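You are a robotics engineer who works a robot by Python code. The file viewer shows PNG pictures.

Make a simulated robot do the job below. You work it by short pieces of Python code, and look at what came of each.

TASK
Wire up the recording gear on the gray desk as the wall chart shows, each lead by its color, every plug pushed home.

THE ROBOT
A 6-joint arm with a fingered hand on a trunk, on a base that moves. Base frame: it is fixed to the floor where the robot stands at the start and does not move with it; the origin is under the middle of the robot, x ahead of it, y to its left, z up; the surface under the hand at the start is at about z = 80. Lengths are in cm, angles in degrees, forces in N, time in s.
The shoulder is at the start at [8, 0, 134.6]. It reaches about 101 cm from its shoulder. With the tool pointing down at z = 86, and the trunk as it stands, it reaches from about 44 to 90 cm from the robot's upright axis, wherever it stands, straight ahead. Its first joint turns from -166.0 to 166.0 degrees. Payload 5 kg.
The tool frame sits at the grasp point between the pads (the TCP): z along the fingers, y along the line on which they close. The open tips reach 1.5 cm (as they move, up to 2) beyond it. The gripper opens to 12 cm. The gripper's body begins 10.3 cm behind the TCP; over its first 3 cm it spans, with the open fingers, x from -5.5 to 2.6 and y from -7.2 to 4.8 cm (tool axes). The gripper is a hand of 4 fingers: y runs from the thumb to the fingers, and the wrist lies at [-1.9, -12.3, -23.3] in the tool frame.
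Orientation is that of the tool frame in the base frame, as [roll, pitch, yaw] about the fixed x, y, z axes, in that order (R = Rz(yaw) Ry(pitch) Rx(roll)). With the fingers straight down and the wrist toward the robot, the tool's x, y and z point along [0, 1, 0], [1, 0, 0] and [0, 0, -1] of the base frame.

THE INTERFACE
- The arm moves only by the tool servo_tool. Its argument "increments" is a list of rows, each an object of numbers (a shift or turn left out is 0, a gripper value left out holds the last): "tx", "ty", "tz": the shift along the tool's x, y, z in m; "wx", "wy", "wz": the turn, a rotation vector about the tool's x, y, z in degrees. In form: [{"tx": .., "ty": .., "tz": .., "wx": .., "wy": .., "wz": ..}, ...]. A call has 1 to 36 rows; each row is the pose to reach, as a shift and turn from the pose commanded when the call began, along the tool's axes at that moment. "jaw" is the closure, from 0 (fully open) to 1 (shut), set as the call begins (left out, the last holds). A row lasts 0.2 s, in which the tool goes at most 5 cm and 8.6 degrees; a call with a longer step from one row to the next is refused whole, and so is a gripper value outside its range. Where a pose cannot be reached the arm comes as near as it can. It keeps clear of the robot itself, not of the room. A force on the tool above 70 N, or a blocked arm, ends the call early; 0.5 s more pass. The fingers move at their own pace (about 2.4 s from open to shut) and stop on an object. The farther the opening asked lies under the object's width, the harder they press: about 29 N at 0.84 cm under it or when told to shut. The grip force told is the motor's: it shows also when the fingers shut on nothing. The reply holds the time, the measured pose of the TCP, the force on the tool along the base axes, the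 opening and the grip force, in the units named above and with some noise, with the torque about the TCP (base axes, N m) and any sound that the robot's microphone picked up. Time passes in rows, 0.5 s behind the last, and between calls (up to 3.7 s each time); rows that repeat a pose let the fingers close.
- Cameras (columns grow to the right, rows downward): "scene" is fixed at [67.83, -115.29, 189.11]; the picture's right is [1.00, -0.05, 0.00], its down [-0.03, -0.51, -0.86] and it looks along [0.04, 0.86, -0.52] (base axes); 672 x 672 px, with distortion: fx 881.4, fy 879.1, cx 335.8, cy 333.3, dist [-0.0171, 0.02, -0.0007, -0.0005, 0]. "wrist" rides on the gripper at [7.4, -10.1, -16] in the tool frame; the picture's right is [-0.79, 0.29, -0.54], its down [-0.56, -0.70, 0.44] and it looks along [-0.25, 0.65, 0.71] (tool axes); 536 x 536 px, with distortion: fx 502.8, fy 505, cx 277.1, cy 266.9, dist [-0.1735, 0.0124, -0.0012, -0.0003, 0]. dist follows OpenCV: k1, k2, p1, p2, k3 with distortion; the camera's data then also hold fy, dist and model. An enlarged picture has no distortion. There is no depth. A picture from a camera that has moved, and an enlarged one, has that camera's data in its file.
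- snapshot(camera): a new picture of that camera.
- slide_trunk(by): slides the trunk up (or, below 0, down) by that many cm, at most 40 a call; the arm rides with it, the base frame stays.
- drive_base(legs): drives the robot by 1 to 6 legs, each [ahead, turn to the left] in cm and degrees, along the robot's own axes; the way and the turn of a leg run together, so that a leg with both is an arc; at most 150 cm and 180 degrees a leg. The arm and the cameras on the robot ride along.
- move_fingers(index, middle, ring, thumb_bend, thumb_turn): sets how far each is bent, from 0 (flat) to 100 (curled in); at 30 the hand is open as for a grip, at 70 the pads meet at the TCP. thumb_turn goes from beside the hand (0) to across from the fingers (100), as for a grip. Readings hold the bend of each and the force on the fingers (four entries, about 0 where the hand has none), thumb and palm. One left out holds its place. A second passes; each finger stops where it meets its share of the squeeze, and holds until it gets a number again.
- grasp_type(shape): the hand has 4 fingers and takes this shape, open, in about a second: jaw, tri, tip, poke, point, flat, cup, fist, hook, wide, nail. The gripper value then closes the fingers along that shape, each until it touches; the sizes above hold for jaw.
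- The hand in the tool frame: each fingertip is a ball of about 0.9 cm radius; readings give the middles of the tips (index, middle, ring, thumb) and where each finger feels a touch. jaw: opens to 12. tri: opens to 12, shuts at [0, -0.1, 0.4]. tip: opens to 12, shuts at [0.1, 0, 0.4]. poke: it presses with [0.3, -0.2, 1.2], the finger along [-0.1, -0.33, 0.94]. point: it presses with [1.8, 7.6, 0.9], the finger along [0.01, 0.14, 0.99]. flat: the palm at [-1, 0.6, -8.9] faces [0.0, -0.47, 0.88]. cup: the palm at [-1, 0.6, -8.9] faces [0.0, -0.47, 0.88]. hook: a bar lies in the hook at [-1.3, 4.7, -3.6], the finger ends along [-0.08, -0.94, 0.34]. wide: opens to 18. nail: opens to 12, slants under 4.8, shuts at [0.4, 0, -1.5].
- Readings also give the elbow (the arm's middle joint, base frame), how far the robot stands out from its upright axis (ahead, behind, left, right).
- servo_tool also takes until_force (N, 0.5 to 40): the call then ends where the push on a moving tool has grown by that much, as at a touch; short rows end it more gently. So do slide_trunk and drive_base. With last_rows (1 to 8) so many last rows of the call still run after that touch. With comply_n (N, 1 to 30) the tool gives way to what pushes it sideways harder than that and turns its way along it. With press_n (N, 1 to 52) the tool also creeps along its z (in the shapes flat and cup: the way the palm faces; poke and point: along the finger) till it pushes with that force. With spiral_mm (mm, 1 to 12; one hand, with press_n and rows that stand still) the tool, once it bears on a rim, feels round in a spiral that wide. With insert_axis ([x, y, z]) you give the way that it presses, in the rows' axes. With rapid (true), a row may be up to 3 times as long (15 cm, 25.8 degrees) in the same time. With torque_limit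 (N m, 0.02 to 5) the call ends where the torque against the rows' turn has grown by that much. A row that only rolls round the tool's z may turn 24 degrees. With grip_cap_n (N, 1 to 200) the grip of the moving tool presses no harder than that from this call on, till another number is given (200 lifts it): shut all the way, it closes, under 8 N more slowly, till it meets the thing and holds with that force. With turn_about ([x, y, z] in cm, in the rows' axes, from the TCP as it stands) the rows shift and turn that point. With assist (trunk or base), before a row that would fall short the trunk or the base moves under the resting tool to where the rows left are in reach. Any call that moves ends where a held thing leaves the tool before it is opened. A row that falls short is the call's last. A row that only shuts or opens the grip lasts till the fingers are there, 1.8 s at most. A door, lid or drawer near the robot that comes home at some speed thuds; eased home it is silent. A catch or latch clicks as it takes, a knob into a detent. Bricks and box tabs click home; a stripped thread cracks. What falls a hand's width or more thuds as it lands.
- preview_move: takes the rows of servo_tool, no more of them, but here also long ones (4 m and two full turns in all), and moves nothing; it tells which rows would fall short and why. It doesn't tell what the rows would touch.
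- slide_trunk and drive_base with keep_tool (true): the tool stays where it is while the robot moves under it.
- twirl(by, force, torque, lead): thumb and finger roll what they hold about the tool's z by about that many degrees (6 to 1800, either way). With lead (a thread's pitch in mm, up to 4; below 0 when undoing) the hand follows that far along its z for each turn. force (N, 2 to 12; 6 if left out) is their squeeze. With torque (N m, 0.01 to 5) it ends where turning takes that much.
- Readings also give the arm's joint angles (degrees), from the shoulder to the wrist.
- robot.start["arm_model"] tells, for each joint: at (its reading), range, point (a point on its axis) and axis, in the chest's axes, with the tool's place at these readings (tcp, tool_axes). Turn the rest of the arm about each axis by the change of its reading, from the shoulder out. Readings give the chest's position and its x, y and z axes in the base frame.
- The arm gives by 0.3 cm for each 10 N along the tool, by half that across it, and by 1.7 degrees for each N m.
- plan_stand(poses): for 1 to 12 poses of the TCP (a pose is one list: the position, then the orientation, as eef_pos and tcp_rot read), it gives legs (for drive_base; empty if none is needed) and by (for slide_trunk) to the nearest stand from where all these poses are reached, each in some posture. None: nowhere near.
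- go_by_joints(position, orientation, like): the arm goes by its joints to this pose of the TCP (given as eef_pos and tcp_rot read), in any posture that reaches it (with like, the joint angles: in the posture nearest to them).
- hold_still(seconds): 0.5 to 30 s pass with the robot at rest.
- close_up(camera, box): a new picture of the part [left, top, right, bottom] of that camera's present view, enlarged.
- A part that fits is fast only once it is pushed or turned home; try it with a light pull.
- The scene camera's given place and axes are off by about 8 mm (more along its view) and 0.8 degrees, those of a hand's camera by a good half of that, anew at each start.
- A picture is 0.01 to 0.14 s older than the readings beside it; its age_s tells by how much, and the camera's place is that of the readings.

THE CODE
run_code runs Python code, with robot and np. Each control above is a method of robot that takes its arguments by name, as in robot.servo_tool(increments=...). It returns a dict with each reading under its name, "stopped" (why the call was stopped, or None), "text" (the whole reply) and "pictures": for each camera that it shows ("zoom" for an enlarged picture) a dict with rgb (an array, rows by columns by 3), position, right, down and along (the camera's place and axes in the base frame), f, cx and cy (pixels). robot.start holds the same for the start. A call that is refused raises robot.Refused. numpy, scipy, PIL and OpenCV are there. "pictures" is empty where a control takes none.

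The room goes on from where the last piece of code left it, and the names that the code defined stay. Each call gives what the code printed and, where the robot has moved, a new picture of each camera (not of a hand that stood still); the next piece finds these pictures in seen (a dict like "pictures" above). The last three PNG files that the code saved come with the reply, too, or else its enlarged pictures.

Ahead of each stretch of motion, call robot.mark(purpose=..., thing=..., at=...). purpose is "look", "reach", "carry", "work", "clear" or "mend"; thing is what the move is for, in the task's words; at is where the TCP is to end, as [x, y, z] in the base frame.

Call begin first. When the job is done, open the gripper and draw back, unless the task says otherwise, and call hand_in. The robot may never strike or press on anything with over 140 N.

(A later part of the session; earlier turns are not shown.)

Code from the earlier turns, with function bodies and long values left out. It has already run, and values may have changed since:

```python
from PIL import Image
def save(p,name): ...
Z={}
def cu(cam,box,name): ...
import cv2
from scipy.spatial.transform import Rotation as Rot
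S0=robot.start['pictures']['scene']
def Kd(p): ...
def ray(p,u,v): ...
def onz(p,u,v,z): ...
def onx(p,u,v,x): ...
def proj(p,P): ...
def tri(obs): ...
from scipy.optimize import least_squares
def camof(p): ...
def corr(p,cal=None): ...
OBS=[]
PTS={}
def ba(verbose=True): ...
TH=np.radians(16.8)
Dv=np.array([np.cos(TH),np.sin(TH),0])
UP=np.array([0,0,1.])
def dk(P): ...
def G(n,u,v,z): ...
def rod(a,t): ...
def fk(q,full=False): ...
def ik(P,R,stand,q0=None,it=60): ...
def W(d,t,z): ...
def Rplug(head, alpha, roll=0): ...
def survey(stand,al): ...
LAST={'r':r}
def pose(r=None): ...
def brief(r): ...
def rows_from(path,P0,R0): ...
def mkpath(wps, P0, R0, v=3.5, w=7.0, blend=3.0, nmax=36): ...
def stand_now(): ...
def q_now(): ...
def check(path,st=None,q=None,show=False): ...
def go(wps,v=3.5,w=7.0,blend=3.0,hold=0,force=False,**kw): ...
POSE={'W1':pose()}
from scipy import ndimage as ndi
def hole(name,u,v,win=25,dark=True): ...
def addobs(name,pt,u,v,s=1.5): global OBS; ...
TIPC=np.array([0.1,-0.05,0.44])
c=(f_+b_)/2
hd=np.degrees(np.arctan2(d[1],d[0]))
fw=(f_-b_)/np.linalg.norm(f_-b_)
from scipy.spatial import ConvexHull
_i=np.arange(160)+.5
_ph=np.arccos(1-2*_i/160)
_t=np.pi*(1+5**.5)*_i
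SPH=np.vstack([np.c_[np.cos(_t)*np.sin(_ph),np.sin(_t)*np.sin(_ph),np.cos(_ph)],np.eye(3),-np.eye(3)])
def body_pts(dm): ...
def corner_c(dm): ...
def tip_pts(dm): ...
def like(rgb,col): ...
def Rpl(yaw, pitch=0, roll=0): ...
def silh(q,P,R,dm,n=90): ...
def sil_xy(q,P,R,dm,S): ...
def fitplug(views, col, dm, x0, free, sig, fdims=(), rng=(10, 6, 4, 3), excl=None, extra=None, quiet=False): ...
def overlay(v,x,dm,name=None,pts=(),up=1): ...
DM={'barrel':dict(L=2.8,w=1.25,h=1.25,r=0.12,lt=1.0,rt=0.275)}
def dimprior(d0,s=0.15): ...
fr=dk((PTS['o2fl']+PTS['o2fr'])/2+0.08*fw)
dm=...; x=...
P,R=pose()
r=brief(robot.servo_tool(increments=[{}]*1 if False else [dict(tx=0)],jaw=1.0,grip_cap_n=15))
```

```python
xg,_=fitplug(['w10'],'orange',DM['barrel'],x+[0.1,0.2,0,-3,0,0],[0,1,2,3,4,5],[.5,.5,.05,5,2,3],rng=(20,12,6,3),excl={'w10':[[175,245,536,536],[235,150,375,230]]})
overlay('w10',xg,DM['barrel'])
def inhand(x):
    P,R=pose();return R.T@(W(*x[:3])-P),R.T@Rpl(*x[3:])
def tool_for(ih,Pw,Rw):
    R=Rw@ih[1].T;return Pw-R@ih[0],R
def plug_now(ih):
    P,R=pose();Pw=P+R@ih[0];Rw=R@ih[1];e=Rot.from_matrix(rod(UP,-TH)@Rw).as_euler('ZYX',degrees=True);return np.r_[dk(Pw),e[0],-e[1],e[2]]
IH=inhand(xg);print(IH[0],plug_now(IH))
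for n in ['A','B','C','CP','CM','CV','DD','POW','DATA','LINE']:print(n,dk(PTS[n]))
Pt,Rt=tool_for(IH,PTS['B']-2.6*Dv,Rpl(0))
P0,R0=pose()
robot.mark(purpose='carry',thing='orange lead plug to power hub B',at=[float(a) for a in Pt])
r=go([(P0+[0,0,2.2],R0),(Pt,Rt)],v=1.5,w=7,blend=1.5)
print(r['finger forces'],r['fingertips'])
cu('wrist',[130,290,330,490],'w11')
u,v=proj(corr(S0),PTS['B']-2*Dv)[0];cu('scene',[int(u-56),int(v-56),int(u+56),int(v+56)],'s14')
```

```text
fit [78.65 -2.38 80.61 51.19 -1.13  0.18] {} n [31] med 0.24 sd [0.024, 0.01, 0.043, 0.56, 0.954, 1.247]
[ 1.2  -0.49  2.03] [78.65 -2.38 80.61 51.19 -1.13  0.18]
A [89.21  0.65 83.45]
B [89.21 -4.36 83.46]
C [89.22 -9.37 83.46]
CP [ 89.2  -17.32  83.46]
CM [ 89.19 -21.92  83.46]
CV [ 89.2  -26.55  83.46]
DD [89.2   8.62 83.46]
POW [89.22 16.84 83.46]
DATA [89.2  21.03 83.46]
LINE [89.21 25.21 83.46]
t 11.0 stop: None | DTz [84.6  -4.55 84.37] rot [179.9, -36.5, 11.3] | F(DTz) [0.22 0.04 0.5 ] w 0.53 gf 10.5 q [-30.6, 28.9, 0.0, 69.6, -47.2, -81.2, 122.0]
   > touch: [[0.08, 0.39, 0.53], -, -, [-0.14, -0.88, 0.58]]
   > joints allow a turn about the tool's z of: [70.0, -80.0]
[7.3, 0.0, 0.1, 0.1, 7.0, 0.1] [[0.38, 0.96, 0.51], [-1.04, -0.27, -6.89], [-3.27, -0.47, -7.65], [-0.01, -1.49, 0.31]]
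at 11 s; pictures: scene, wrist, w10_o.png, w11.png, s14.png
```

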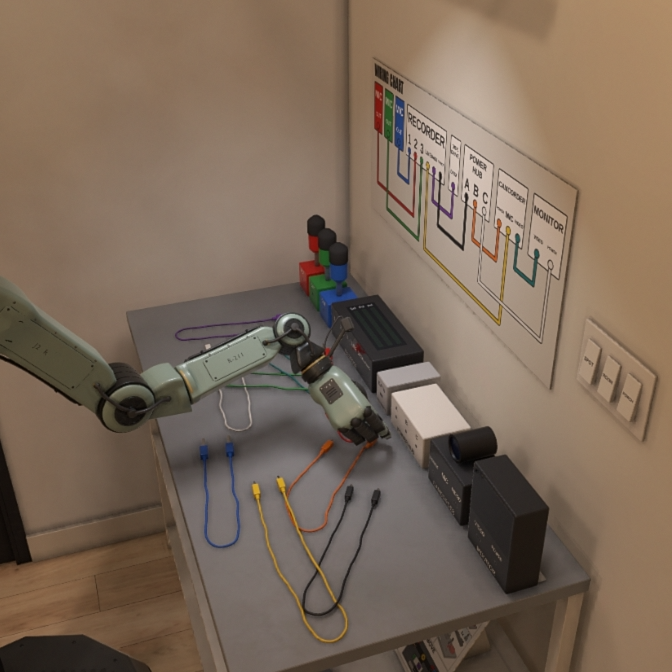

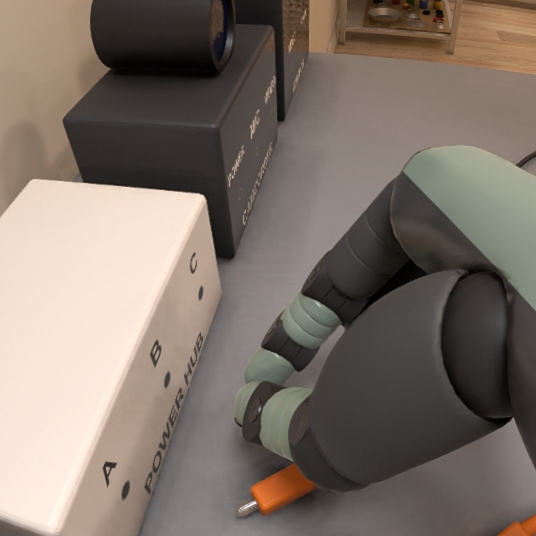

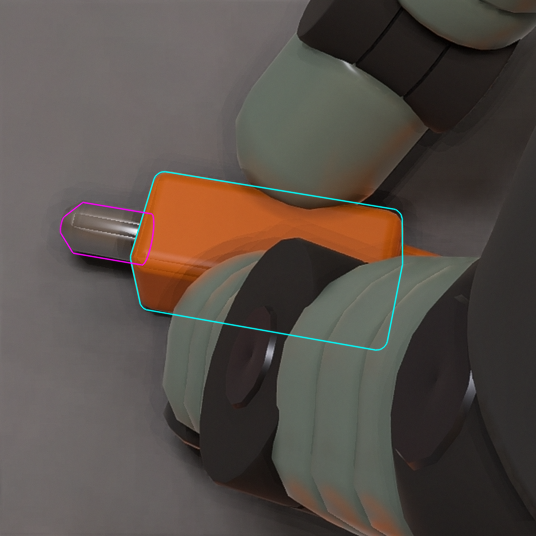

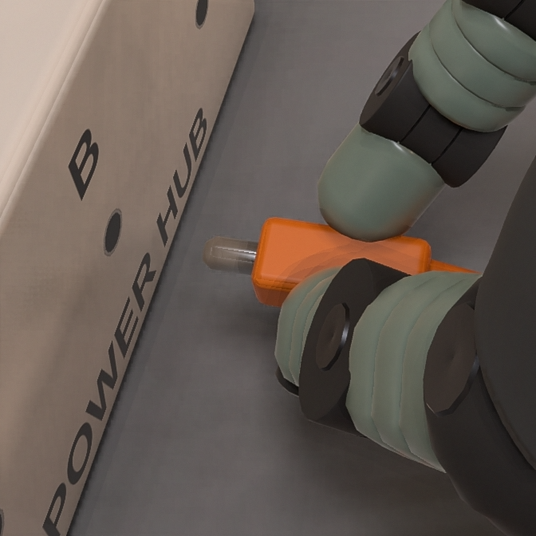

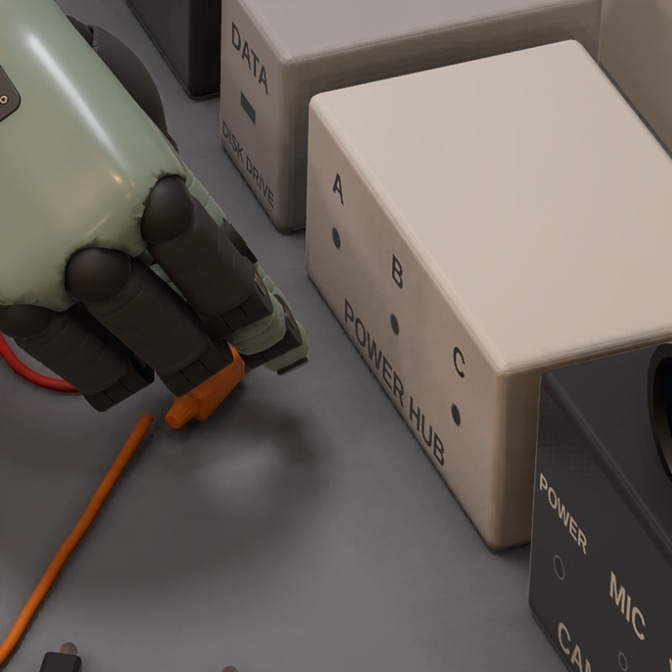

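```python
Z['W3']=robot.snapshot(camera='wrist')['pictures']['wrist']
cu('wrist',[190,376,350,536],'w12');cu('scene',[300,390,412,502],'s15')
for nm,pt,u,v,w_ in [('w11','B',113,232,30)]:
    h=hole(nm,u,v,w_);print(h,proj(corr(Z[nm]),PTS[pt]));addobs(nm,pt,h[0],h[1],1.5)
cu('wrist',[70,270,310,510],'w13')
for n in 'ABC':print(proj(corr(Z['w13']),PTS[n]))
```

```text
(112.45196506550218, 231.95633187772927, 458) [[115.21 232.18]]
[[135.4  478.92]]
[[235.22 228.31]]
[[307.72  46.04]]
at 11 s; pictures: w12.png, s15.png, w13.png
```

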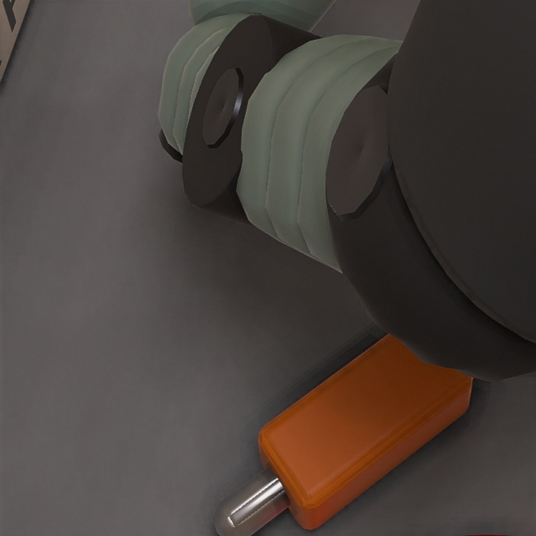

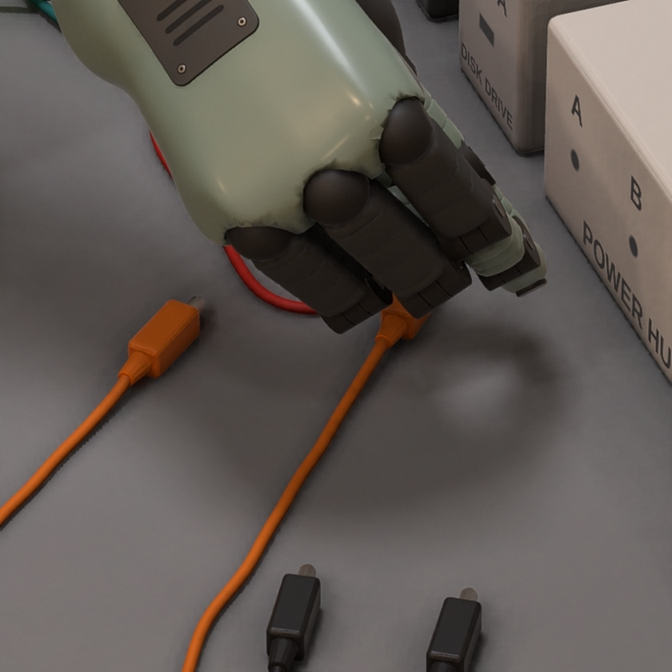

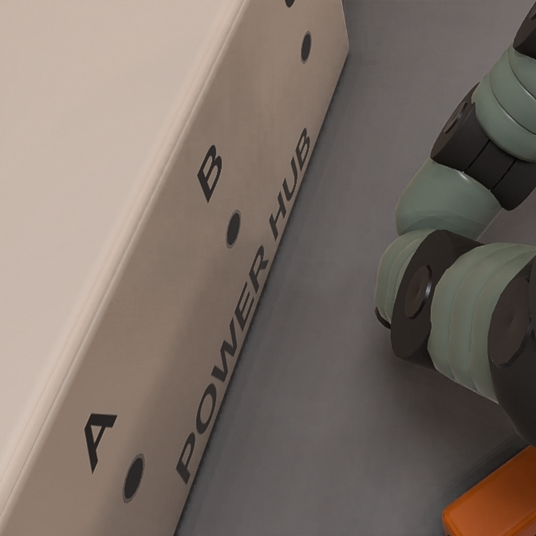

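```python
for pt,u,v,w_ in [('A',134,478,30),('B',233,229,25),('C',306,47,22)]:
    h=hole('w13',u,v,w_);addobs('w13',pt,h[0],h[1],1.5)
OBS=[o for o in OBS if o[0]!='w11']
ba()
f_=G('w12',285,466,81.15);b_=G('w12',432,352,81.15);d=dk(f_-b_);print(dk(f_),np.degrees(np.arctan2(d[1],d[0])))
x,_=fitplug(['w12'],'orange',DM['barrel'],[*dk(f_)[:2],80.55,np.degrees(np.arctan2(d[1],d[0])),0,0],[0,1,3],[.5,.5,5],rng=(20,12,6,3),excl={'w12':[[385,200,536,385]]})
overlay('w12',x,DM['barrel'])
XO=x.copy()
c=W(*x[:3])+Rpl(*x[3:])@[-1.5,0,0]
Rg=Rplug(x[3],22);Ph=c-Rg@[0.4,0,-1.5];Ph[2]=83.3
robot.mark(purpose='mend',thing='orange lead plug',at=[float(a) for a in Ph])
r=brief(robot.grasp_type(shape='nail'));print(r['fingertips'],r['bend'])
r=go([(Ph,Rg)],v=2,w=5,jaw=0.8,grip_cap_n=200)
print(r['fingertips'],r['bend'])
u,v=proj(corr(S0),Ph)[0];cu('scene',[int(u-56),int(v-66),int(u+56),int(v+46)],'s16');cu('wrist',[150,250,436,536],'w14')
```

```text
cal {'scene': array([-0.15, -0.56, -0.11, -0.15, -0.06, -0.21]), 'wrist': array([-0.03,  0.07, -0.08,  0.1 , -0.51, -0.12])} sd [0.16 0.18 0.31 0.53 0.51 0.65 0.15 0.18 0.21 0.09 0.15 0.14] rms 0.3
[83.7  -0.22 81.15] 46.62339439453699
fit [83.71 -0.21 80.55 45.54  0.    0.  ] {} n [62] med 0.65 sd [0.008, 0.007, 0.288]
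t 12.3 stop: None | DTz [84.55 -4.54 84.33] rot [-179.9, -36.4, 11.3] | F(DTz) [0.59 0.24 0.1 ] w 11.14 gf 0.1 q [-30.5, 28.8, 0.0, 69.7, -47.1, -81.2, 121.8]
[[-0.02, 6.42, 0.43], [-1.1, -0.39, -5.55], [-3.36, -0.8, -6.45], [0.03, -6.69, 0.25]] [32.0, 93.0, 95.0, 33.0, 97.0]
t 15.3 stop: None | DTz [82.71 -1.15 83.32] rot [179.8, -21.7, 62.4] | F(DTz) [-0.72 -0.31 -0.3 ] w 2.4 gf 0.1 q [-21.8, 21.3, 0.0, 85.5, -16.8, -67.8, 57.6]
   > joints allow a turn about the tool's z of: [100.0, -140.0]
[[0.34, 2.04, -1.53], [-1.1, -0.39, -5.55], [-3.36, -0.8, -6.45], [0.29, -2.25, -1.85]] [72.0, 93.0, 95.0, 48.0, 100.0]
at 15 s; pictures: scene, wrist, w12_o.png, s16.png, w14.png
```

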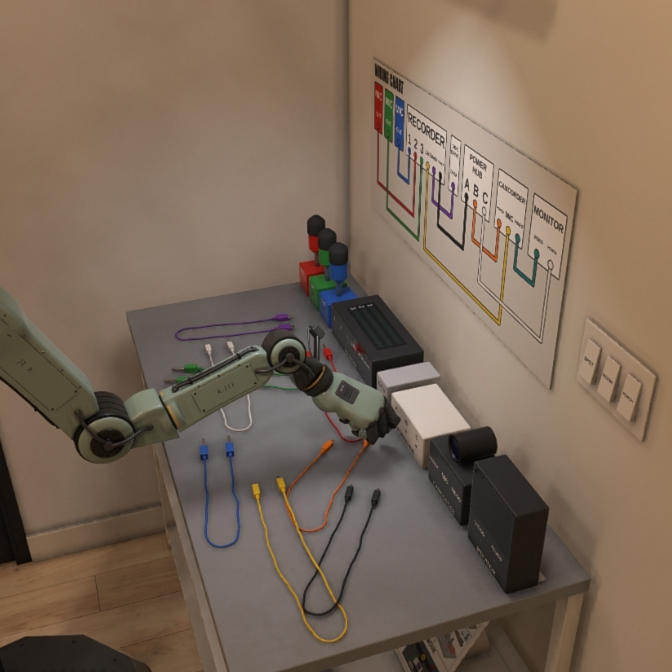

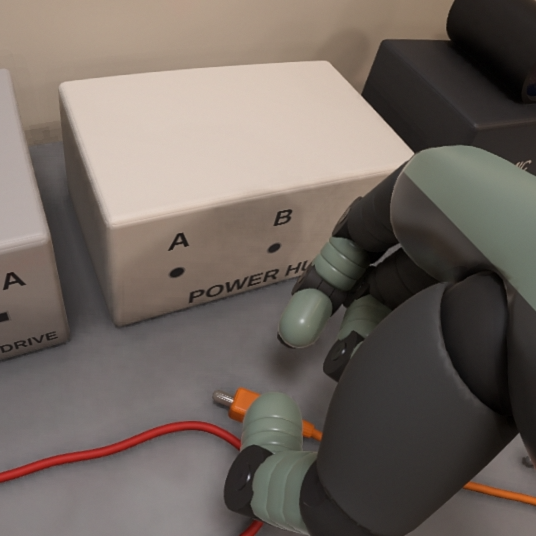

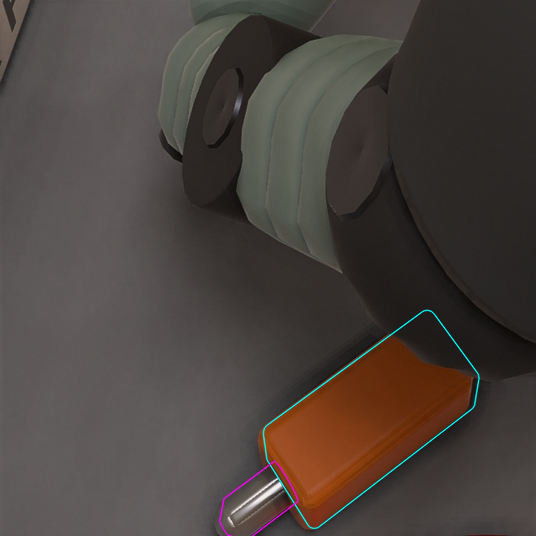

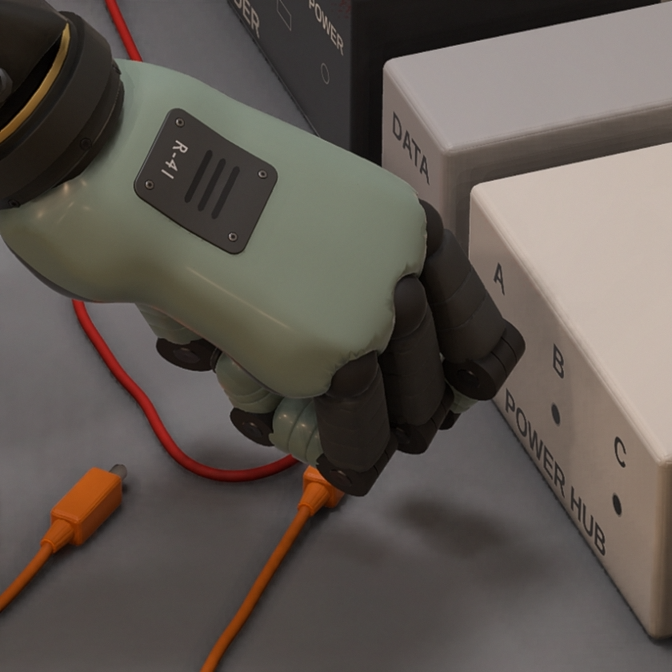

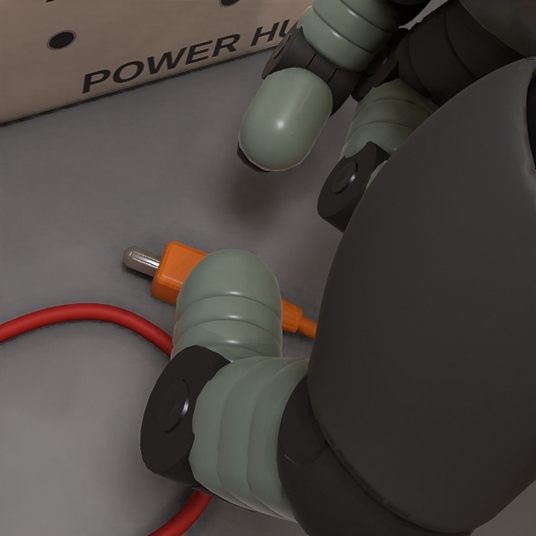

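```python
POSE['w14']=pose()
def toolray(name,u,v,P=None,R=None):
    if P is None:P,R=pose()
    o,d=ray(corr(Z[name]),u,v);return R.T@(o-P),R.T@d
def toolx(name,u,v,xx):
    o,d=toolray(name,u,v);return o+d*(xx-o[0])/d[0]
for n,a in dict(thumb_ball=(228,300,0.29),thumb_dip=(177,405,1.45),index_ball=(278,131,0.34),index_dip=(272,57,1.5),mid_dip=(346,177,-0.1),nail_c=(238,152,0.9)).items():print(n,toolx('w14',*a))
P,R=pose()
for i in (0,3):print(proj(corr(Z['w14']),P+R@np.array(LAST['r']['fingertips'][i])))
for n,a in dict(idx_pip=(480,377,-0.6),ring_pip=(341,479,-4.5),ring_dip=(250,425,-4.4),thumb_dip=(185,354,-0.8)).items():
    X=toolx('s16',*a);print(n,X,dk(P+R@X))
cu('wrist',[250,270,360,380],'w15')
print([dk(G('w14',u,v,80.2)) for u,v in[(100,312),(150,335),(200,500)]])
x,_=fitplug(['w14'],'orange',DM['barrel'],XO,[0,1,3],[.5,.5,3],rng=(10,6,3),excl={'w14':[[175,250,283,400]]});overlay('w14',x,DM['barrel'])
```

```text
thumb_ball [ 0.29 -1.93 -1.24]
thumb_dip [ 1.45 -4.89 -3.03]
index_ball [ 0.34  2.54 -1.08]
index_dip [ 1.5   3.59 -1.93]
mid_dip [-0.1   0.38 -3.81]
nail_c [ 0.9   1.76 -0.55]
[[283.73 140.68]]
[[239.8  307.93]]
idx_pip [-0.6   6.06 -5.14] [85.3  -7.15 87.9 ]
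ring_pip [-4.5   2.59 -3.34] [80.76 -6.83 84.77]
ring_dip [-4.4  -0.36 -4.98] [78.29 -5.13 86.32]
thumb_dip [-0.8  -4.74 -1.77] [78.34  1.17 84.65]
[array([83.36,  1.53, 80.2 ]), array([82.36,  0.62, 80.2 ]), array([78.58,  1.07, 80.2 ])]
fit [83.78 -0.17 80.55 45.85  0.    0.  ] {} n [29] med 0.15 sd [0.009, 0.011, 1.161]
at 15 s; pictures: w15.png, w14_o.png
```

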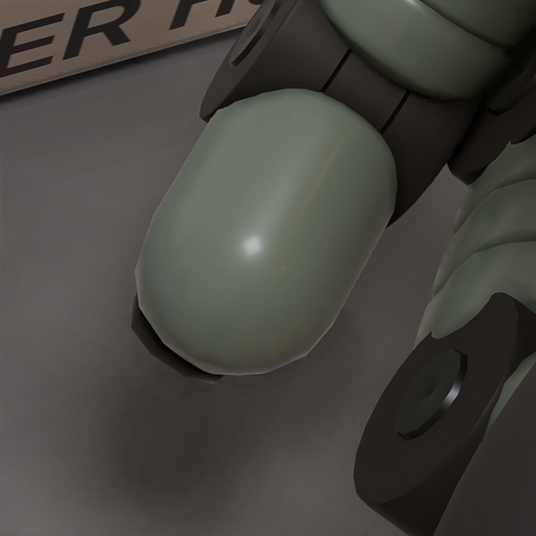

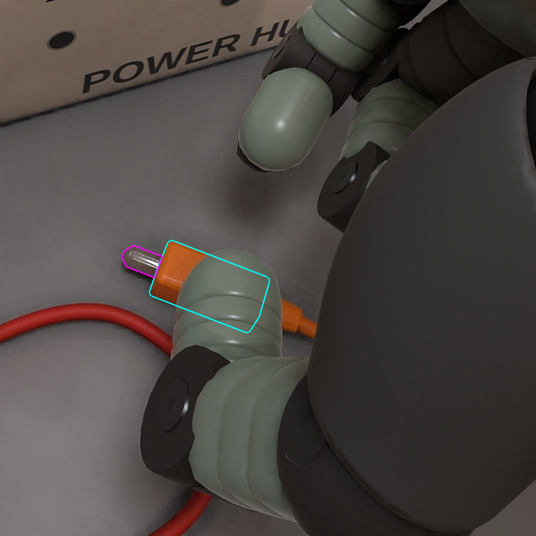

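```python
NAILC=np.array([0.33,-0.1,-1.65])
XO=x.copy();c=W(*x[:3])+Rpl(*x[3:])@[-1.6,-0.1,0];c[2]=81.45
Rg=Rplug(x[3],20);Pg=c-Rg@NAILC
robot.mark(purpose='mend',thing='orange lead plug',at=[float(a) for a in Pg-[0,0,.5]])
go([(Pg,Rg)],v=1.5,jaw=0.833)
def feel(dirn,step,n,f):
    P0,R0=pose();path=[(P0+np.array(dirn)*step*k,R0) for k in range(1,n+1)]
    return brief(robot.servo_tool(increments=rows_from(path,P0,R0),until_force=f))
def tips():
    r=LAST['r'];P,R=pose();print('tips',[dk(P+R@np.array(r['fingertips'][i])).round(2).tolist() for i in(0,3)],r['fingertips'][0],r['fingertips'][3],r['finger forces'])
    if r.get('touch'):print('touch',[None if (t is None or isinstance(t,str)) else dk(P+R@np.array(t)).round(2).tolist() for t in r['touch']])
r=feel(-UP,0.15,7,4);tips()
cu('wrist',[170,290,370,490],'w16')
```

```text
t 16.6 stop: None | DTz [83.01 -1.27 79.9 ] rot [-179.8, -20.0, 62.7] | F(DTz) [-0.33  0.62  0.6 ] w 1.93 gf 0.1 q [-21.8, 21.8, 0.0, 79.5, -17.7, -63.9, 58.2]
   > joints allow a turn about the tool's z of: [80.0, -130.0]
t 18.0 stop: stopped in row 4: the force on the tool changed by as much as was asked; the commanded pose now lies on the row's line, as far along as the tool got | DTz [83.   -1.35 79.74] rot [-179.8, -20.0, 62.7] | F(DTz) [-0.88  0.89  1.8 ] w 1.97 gf 0.3 q [-21.8, 21.8, 0.0, 79.3, -17.7, -63.7, 58.3]
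   > joints allow a turn about the tool's z of: [80.0, -130.0]
   > stopped in row 4: the force on the tool changed by as much as was asked; the commanded pose now lies on the row's line, as far along as the tool got
tips [[84.37, -2.76, 81.19], [81.4, -0.21, 81.34]] [0.44, 1.96, -1.39] [0.27, -1.95, -1.6] [0.0, 0.0, 0.0, 0.0, 0.0, 0.1]
at 18 s; pictures: scene, wrist, w16.png
```

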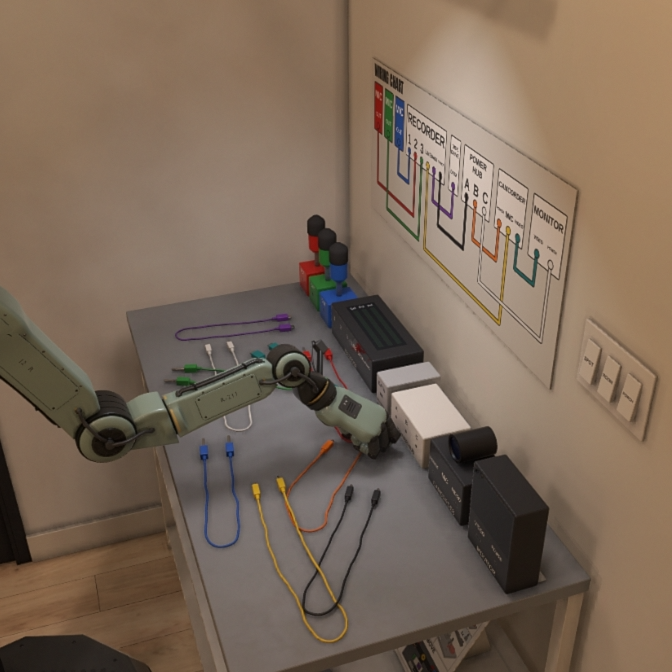

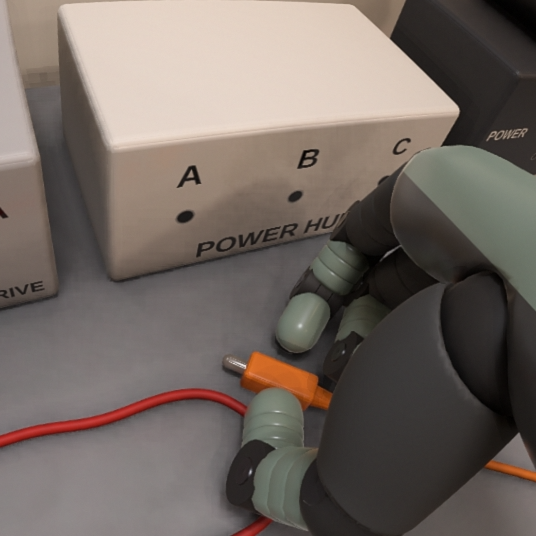

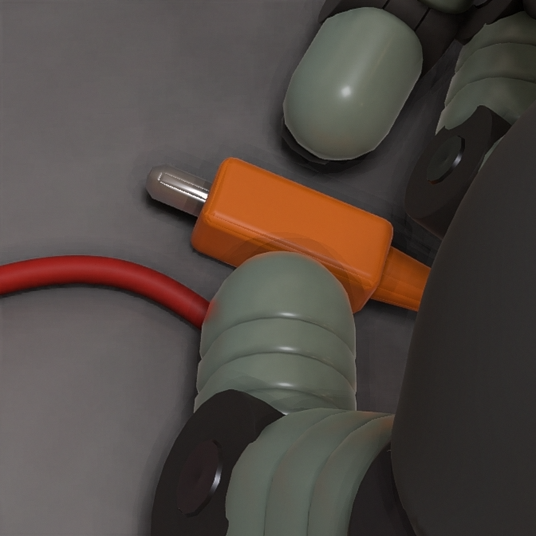

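```python
P,R=pose();dn=R.T@(-UP)
r=brief(robot.servo_tool(increments=[dict(tx=0)]*3,press_n=3,insert_axis=[float(a) for a in dn]));tips()
r=brief(robot.servo_tool(increments=[dict(tx=0)]*6,jaw=1.0,grip_cap_n=8,press_n=3,insert_axis=[float(a) for a in dn]));tips()
cu('wrist',[190,310,350,470],'w17')
```

```text
t 18.7 stop: None | DTz [83.03 -1.33 79.72] rot [-179.8, -20.0, 62.7] | F(DTz) [0.94 0.34 2.2 ] w 1.98 gf 0.1 q [-21.8, 21.9, 0.0, 79.2, -17.7, -63.7, 58.3]
   > mean force: [0.02, 0.17, 2.16]
   > joints allow a turn about the tool's z of: [80.0, -130.0]
tips [[84.4, -2.74, 81.17], [81.3, -0.13, 81.37]] [0.44, 1.96, -1.39] [0.25, -2.09, -1.66] [0.1, 0.1, 0.0, 0.0, 0.0, 0.0]
t 20.9 stop: None | DTz [83.02 -1.24 79.48] rot [-179.8, -20.0, 62.7] | F(DTz) [-1.12  1.49  3.1 ] w 0.6 gf 8.0 q [-21.9, 21.9, 0.0, 79.1, -17.8, -63.6, 58.4]
   > mean force: [-1.66, 1.05, 2.72]
   > touch: [[0.33, 0.22, -1.23], -, -, [0.31, -0.86, -1.51]]
   > joints allow a turn about the tool's z of: [80.0, -130.0]
tips [[83.68, -1.95, 80.98], [81.64, -0.22, 81.22]] [0.47, 0.97, -1.43] [0.38, -1.7, -1.71] [6.6, 0.0, 0.0, 0.0, 6.7, 0.0]
touch [[83.1, -1.47, 80.75], None, None, [82.24, -0.8, 81.01]]
at 21 s; pictures: scene, wrist, w17.png
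```

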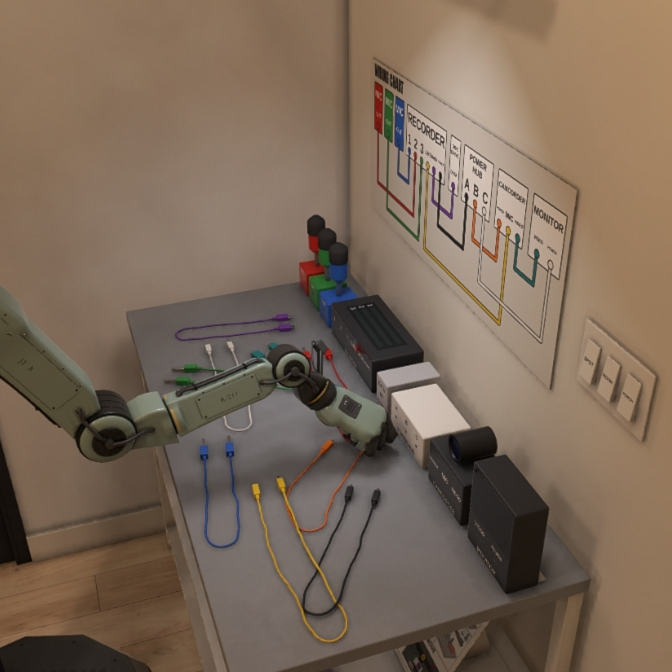

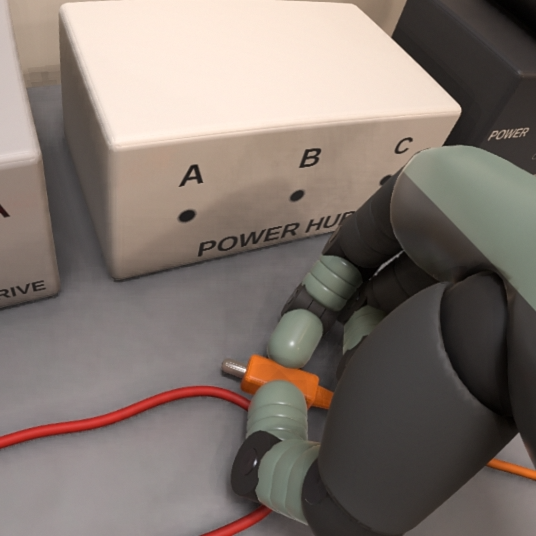

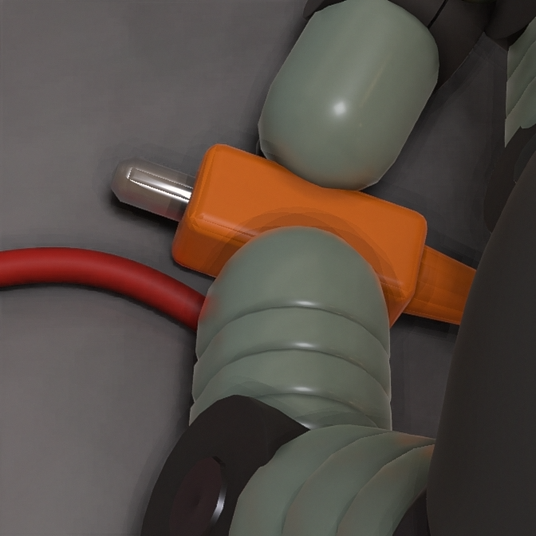

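```python
xg,_=fitplug(['w17'],'orange',DM['barrel'],XO,[0,1,2,3,4,5],[.5,.5,.05,5,2,4],rng=(16,10,6,3),excl={'w17':[[212,228,392,536],[262,100,385,200]]})
overlay('w17',xg,DM['barrel'])
IH=inhand(xg);print(IH[0])
Pt,Rt=tool_for(IH,PTS['B']-2.4*Dv,Rpl(0))
P0,R0=pose()
robot.mark(purpose='carry',thing='orange lead plug to power hub B',at=[float(a) for a in Pt])
r=go([(P0+[0,0,2.2],R0),(Pt,Rt)],v=1.2,w=7,blend=1.2,hold=2);tips()
cu('wrist',[170,280,370,480],'w18')
u,v=proj(corr(S0),PTS['B']-2*Dv)[0];cu('scene',[int(u-56),int(v-56),int(u+56),int(v+56)],'s17')
```

```text
fit [83.46  0.12 80.57 48.07 -2.14  3.07] {} n [35] med 0.46 sd [0.017, 0.024, 0.047, 0.688, 1.148, 1.812]
[ 1.58 -0.62 -0.59]
t 23.6 stop: None | DTz [85.58 -5.11 82.47] rot [176.9, -22.2, 16.0] | F(DTz) [-0.12 -0.38 -0.7 ] w 0.54 gf 7.5 q [-28.9, 37.6, 0.0, 55.7, -44.0, -84.4, 112.1]
   > mean force: [-0.19, -0.05, -0.59]
   > touch: [[0.28, 0.25, -1.16], -, -, [0.22, -0.87, -1.52]]
   > joints allow a turn about the tool's z of: [40.0, -210.0]
tips [[85.45, -6.0, 84.02], [85.19, -3.47, 84.02]] [0.47, 0.97, -1.43] [0.2, -1.55, -1.68] [7.1, 0.0, 0.1, 0.1, 7.2, 0.1]
touch [[85.4, -5.3, 83.66], None, None, [85.25, -4.16, 83.91]]
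at 24 s; pictures: scene, wrist, w17_o.png, w18.png, s17.png
```

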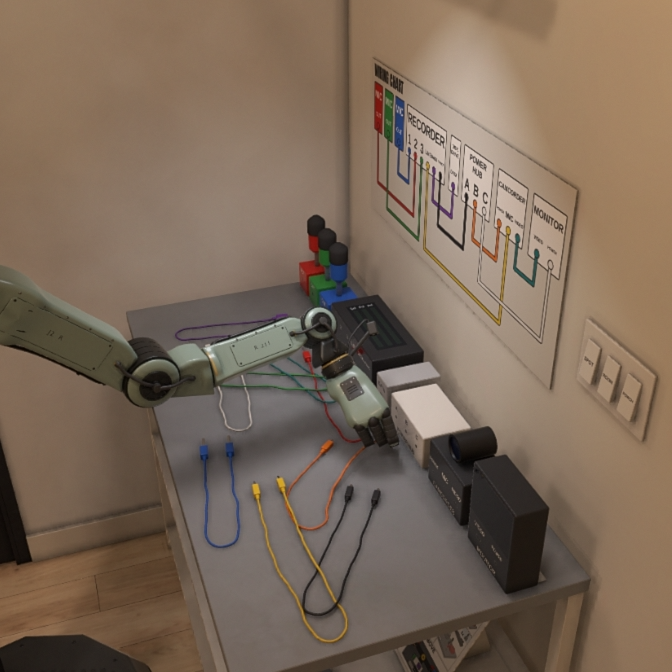

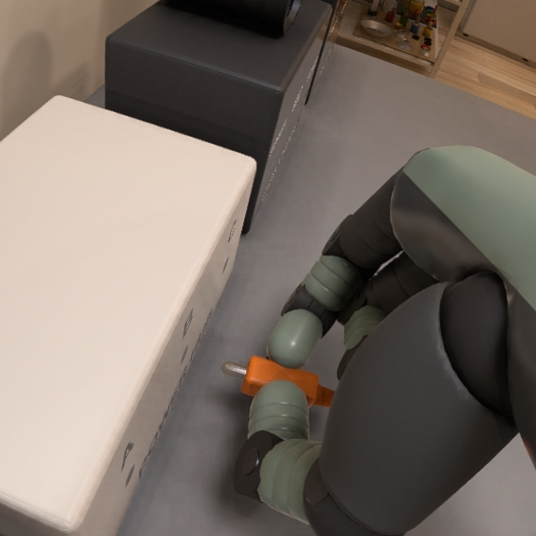

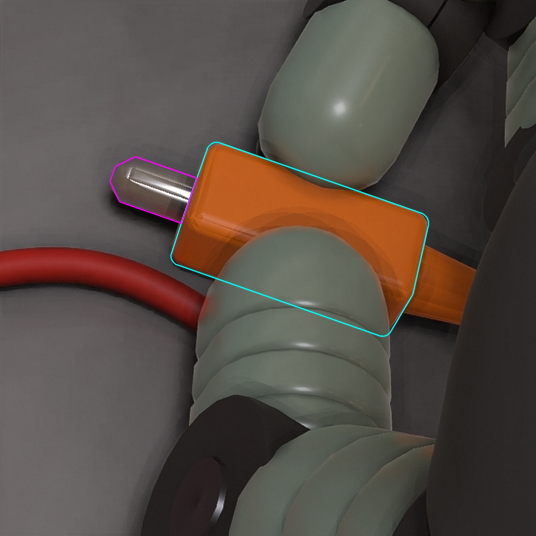

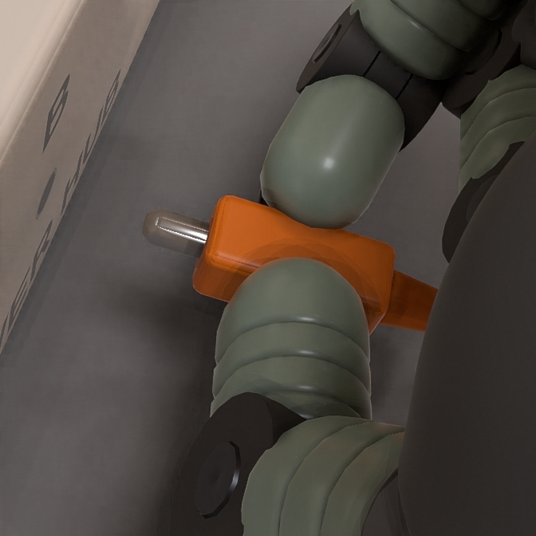

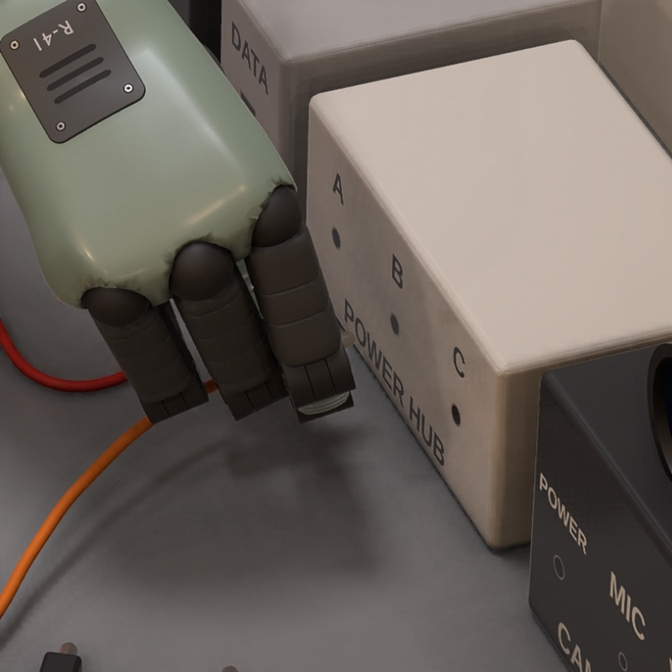

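```python
def zoom_at(cam,X,half,name):
    base=robot.snapshot(camera=cam)['pictures'][cam] if cam=='wrist' else S0
    u,v=proj(corr(base),X)[0];n=base['rgb'].shape[0];u=int(np.clip(u,half,n-half));v=int(np.clip(v,half,n-half))
    return cu(cam,[u-half,v-half,u+half,v+half],name)
def fingermask(name):
    g=ndi.gaussian_filter(Z[name]['rgb'].astype(float),(1,1,0));return (g[...,1]>g[...,0]+1)&(g[...,1]>g[...,2]+1)&(g[...,1]<g[...,0]*1.45)
xp=plug_now(IH);print('expected',xp)
zoom_at('wrist',W(*xp[:3])-0.9*Dv,66,'w19')
zoom_at('scene',PTS['B']-1.2*Dv,28,'s18')
xg,_=fitplug(['w19'],'orange',DM['barrel'],xp,[0,1,2,3,4,5],[.5,.5,.5,5,5,6],rng=(16,10,6,3),excl={'w19':[[225,250,440,536],[290,100,420,235]]})
overlay('w19',xg,DM['barrel'],pts=[PTS['B']]);overlay('s18',xg,DM['barrel'],pts=[PTS['B']]);save(Z['s18'],'s18.png')
print(inhand(xg)[0],dk(PTS['B']))
```

```text
expected [86.84 -4.48 83.58  0.12 -0.03 -0.07]
fit [86.73 -4.67 83.26  2.18 -0.31  0.5 ] {} n [36] med 0.31 sd [0.008, 0.026, 0.042, 1.02, 1.54, 1.404]
[ 1.35 -0.44 -0.32] [89.25 -4.4  83.44]
at 24 s; pictures: w19_o.png, s18_o.png, s18.png
```

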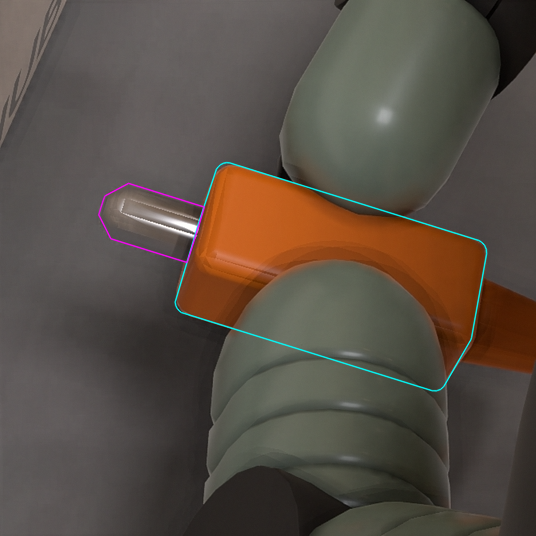

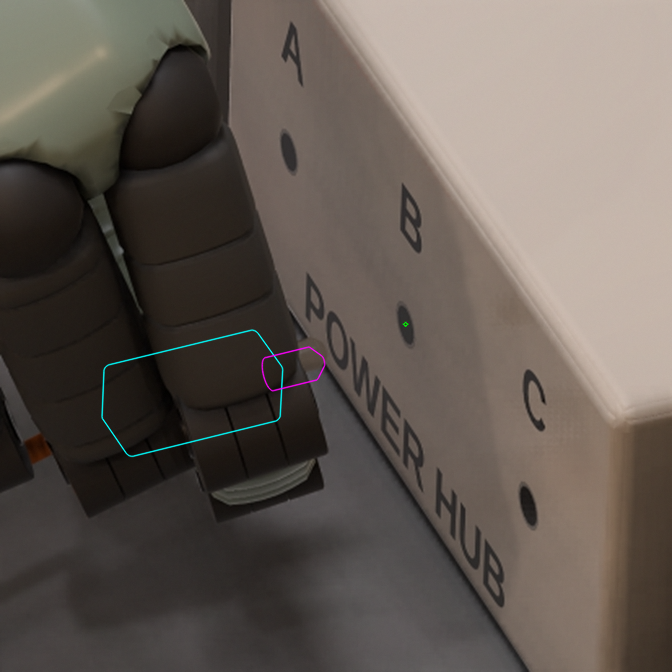

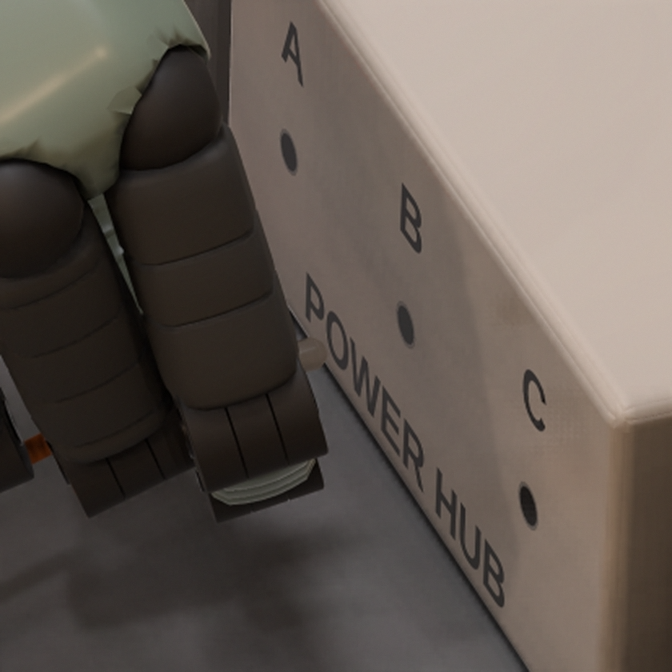

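```python
def tipterm(name,u,v,dm,s=1.0):
    q=corr(Z[name])
    def f(y,d):
        X=W(*y[:3])+Rpl(*y[3:])@[dm['lt']-dm.get('rt',0),0,0];return list((proj(q,X)[0]-[u,v])/s)
    return f
def tipcheck(name,u,v,dm,x):
    # slide the fit along the wrist camera's ray until the pin matches the fixed camera
    X=W(*x[:3])+Rpl(*x[3:])@[dm['lt']-dm.get('rt',0),0,0];o=np.array(corr(Z[LASTW])['position']);d=(X-o)/np.linalg.norm(X-o);q=corr(Z[name])
    s=least_squares(lambda t:proj(q,X+t[0]*d)[0]-[u,v],[0.]);y=x.copy();y[:3]=dk(W(*x[:3])+s.x[0]*d);print('slide',s.x.round(2),'res',s.fun.round(1),y);return y
LASTW='w19'
xg2=tipcheck('s18',312,354.5,DM['barrel'],xg)
xg2[3:]=[1.5,0,0];print(xg2)
X=W(*xg[:3])+Rpl(*xg[3:])@[0.7,0,0]+W(*(xg2[:3]-xg[:3]));xg2[:3]=dk(X-Rpl(*xg2[3:])@[0.7,0,0])
IH=inhand(xg2)
P1,R1=tool_for(IH,PTS['B']-1.35*Dv,Rpl(0))
robot.mark(purpose='work',thing='push orange plug into power hub B',at=[float(a) for a in P1+1.35*Dv])
P0,R0=pose()
path=mkpath([(P1,R1)],P0,R0,v=0.6)+[(P1+Dv*0.15*k,R1) for k in range(1,12)]
r=brief(robot.servo_tool(increments=rows_from(path,P0,R0),until_force=8));tips();print('plug if rigid',plug_now(IH))
zoom_at('wrist',PTS['B']-1.2*Dv,80,'w20');zoom_at('scene',PTS['B']-1.2*Dv,40,'s19')
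```

```text
slide [-0.14] res [-7.4  1.5] [86.72 -4.6  83.38  2.18 -0.31  0.5 ]
[86.72 -4.6  83.38  1.5   0.    0.  ]
t 27.2 stop: stopped in row 15: the force on the tool changed by as much as was asked; the commanded pose now lies on the row's line, as far along as the tool got | DTz [87.88 -5.1  82.57] rot [177.0, -22.3, 14.4] | F(DTz) [-1.29 -0.13  1.  ] w 0.55 gf 8.5 q [-28.8, 43.9, 0.0, 43.8, -44.7, -81.4, 117.0]
   > touch: [[0.35, 0.36, -1.18], -, -, [0.05, -0.87, -1.42]]
   > joints allow a turn about the tool's z of: [20.0, -190.0]
   > stopped in row 15: the force on the tool changed by as much as was asked; the commanded pose now lies on the row's line, as far along as the tool got
tips [[87.71, -5.98, 84.12], [87.53, -3.44, 84.12]] [0.47, 0.97, -1.43] [0.2, -1.55, -1.68] [8.0, 0.1, 0.1, 0.0, 8.2, 0.0]
touch [[87.73, -5.39, 83.81], None, None, [87.44, -4.13, 83.86]]
plug if rigid [89.03 -4.61 83.48 -0.06  0.1   0.09]
at 27 s; pictures: scene, wrist, w20.png, s19.png
```

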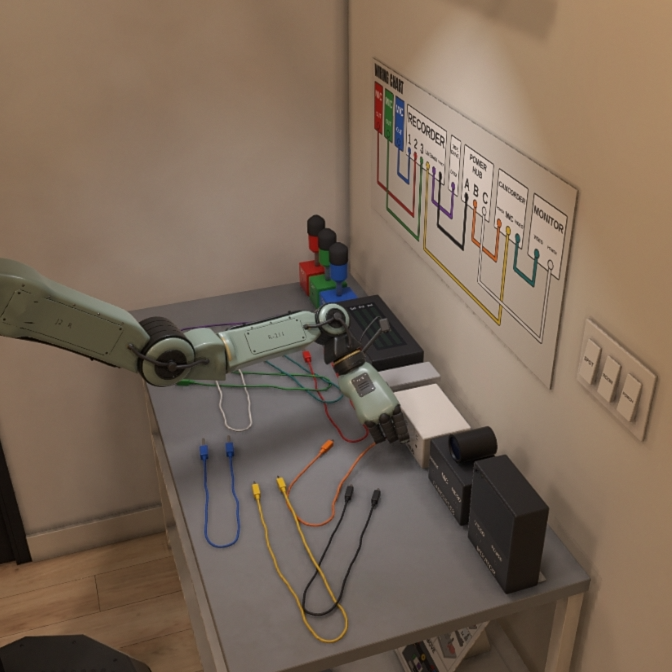

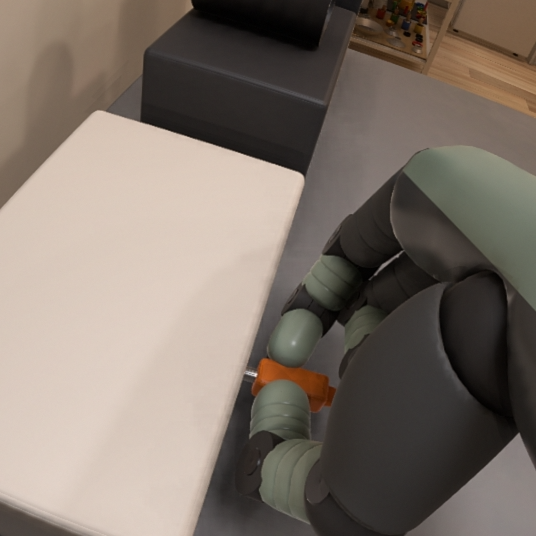

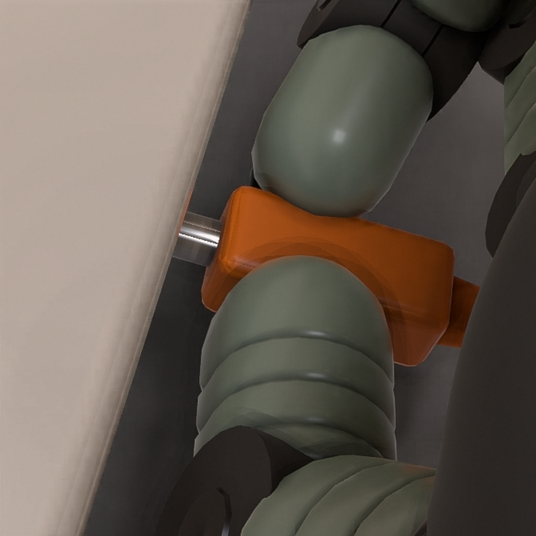

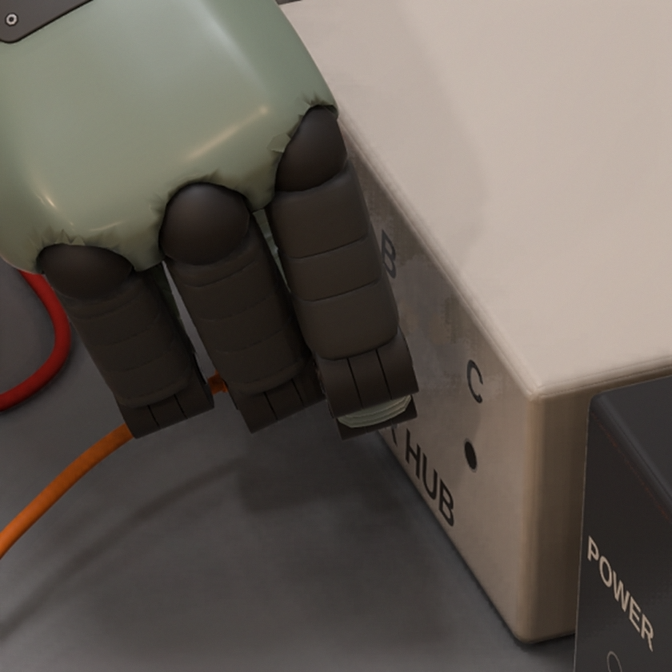

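```python
zoom_at('wrist',PTS['B']-1.7*Dv,66,'w21')
xp=plug_now(IH)
xg,_=fitplug(['w21'],'orange',DM['barrel'],xp+[-0.3,0,0,0,8,0],[0,1,2,3,4,5],[.5,.3,.3,5,10,6],rng=(20,16,10,6,3),excl={'w21':[[175,262,395,536],[270,100,400,225]]})
overlay('w21',xg,DM['barrel'],pts=[PTS['B']]);save(Z['w21'],'w21.png')
print(inhand(xg)[0],dk(PTS['B']),'tip end',dk(W(*xg[:3])+Rpl(*xg[3:])@[0.95,0,0]))
print(LAST['r']['text'])
```

```text
fit [88.69 -4.62 83.15  0.51 -2.1   1.97] {} n [33] med 0.63 sd [0.01, 0.03, 0.048, 0.652, 0.914, 2.707]
[ 0.96 -0.5  -0.26] [89.25 -4.4  83.44] tip end [89.64 -4.61 83.12]
time_s: 27.2
eef_pos: [85.6, 20.52, 82.57]
tcp_rot: [177.0, -22.3, 14.4]
ft_force: [-1.2, -0.5, 1.0]
wrist_torque: [0.01, -0.04, 0.02]
gripper_width: 0.55
gripper_force: 8.5
shape: nail
bend: [75.0, 100.0, 100.0, 48.0, 100.0]
finger forces: [8.0, 0.1, 0.1, 0.0, 8.2, 0.0]
fingertips: [[0.47, 0.97, -1.43], [-1.12, -0.2, -7.03], [-3.33, -0.51, -7.82], [0.2, -1.55, -1.68]]
touch: [[0.35, 0.36, -1.18], -, -, [0.05, -0.87, -1.42]]
joint angles: [-28.8, 43.9, 0.0, 43.8, -44.7, -81.4, 117.0]
elbow: [42.73, 15.01, 107.92]
joints allow a turn about the tool's z of: [20.0, -190.0]
trunk travel left (down, up): [-62.5, 21.5]
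robot x, y, heading: [7.49, -0.17, -0.1]
stands out: [79.8, 29.6, 37.9, 33.8]
chest position: [7.38, -0.15, 134.63]
chest axes: [[1.0, 0.0001, 0.0003], [-0.0001, 1.0, 0.0], [-0.0003, 0.0, 1.0]]
stopped in row 15: the force on the tool changed by as much as was asked; the commanded pose now lies on the row's line, as far along as the tool got
at 27 s; pictures: w21_o.png, w21.png
```

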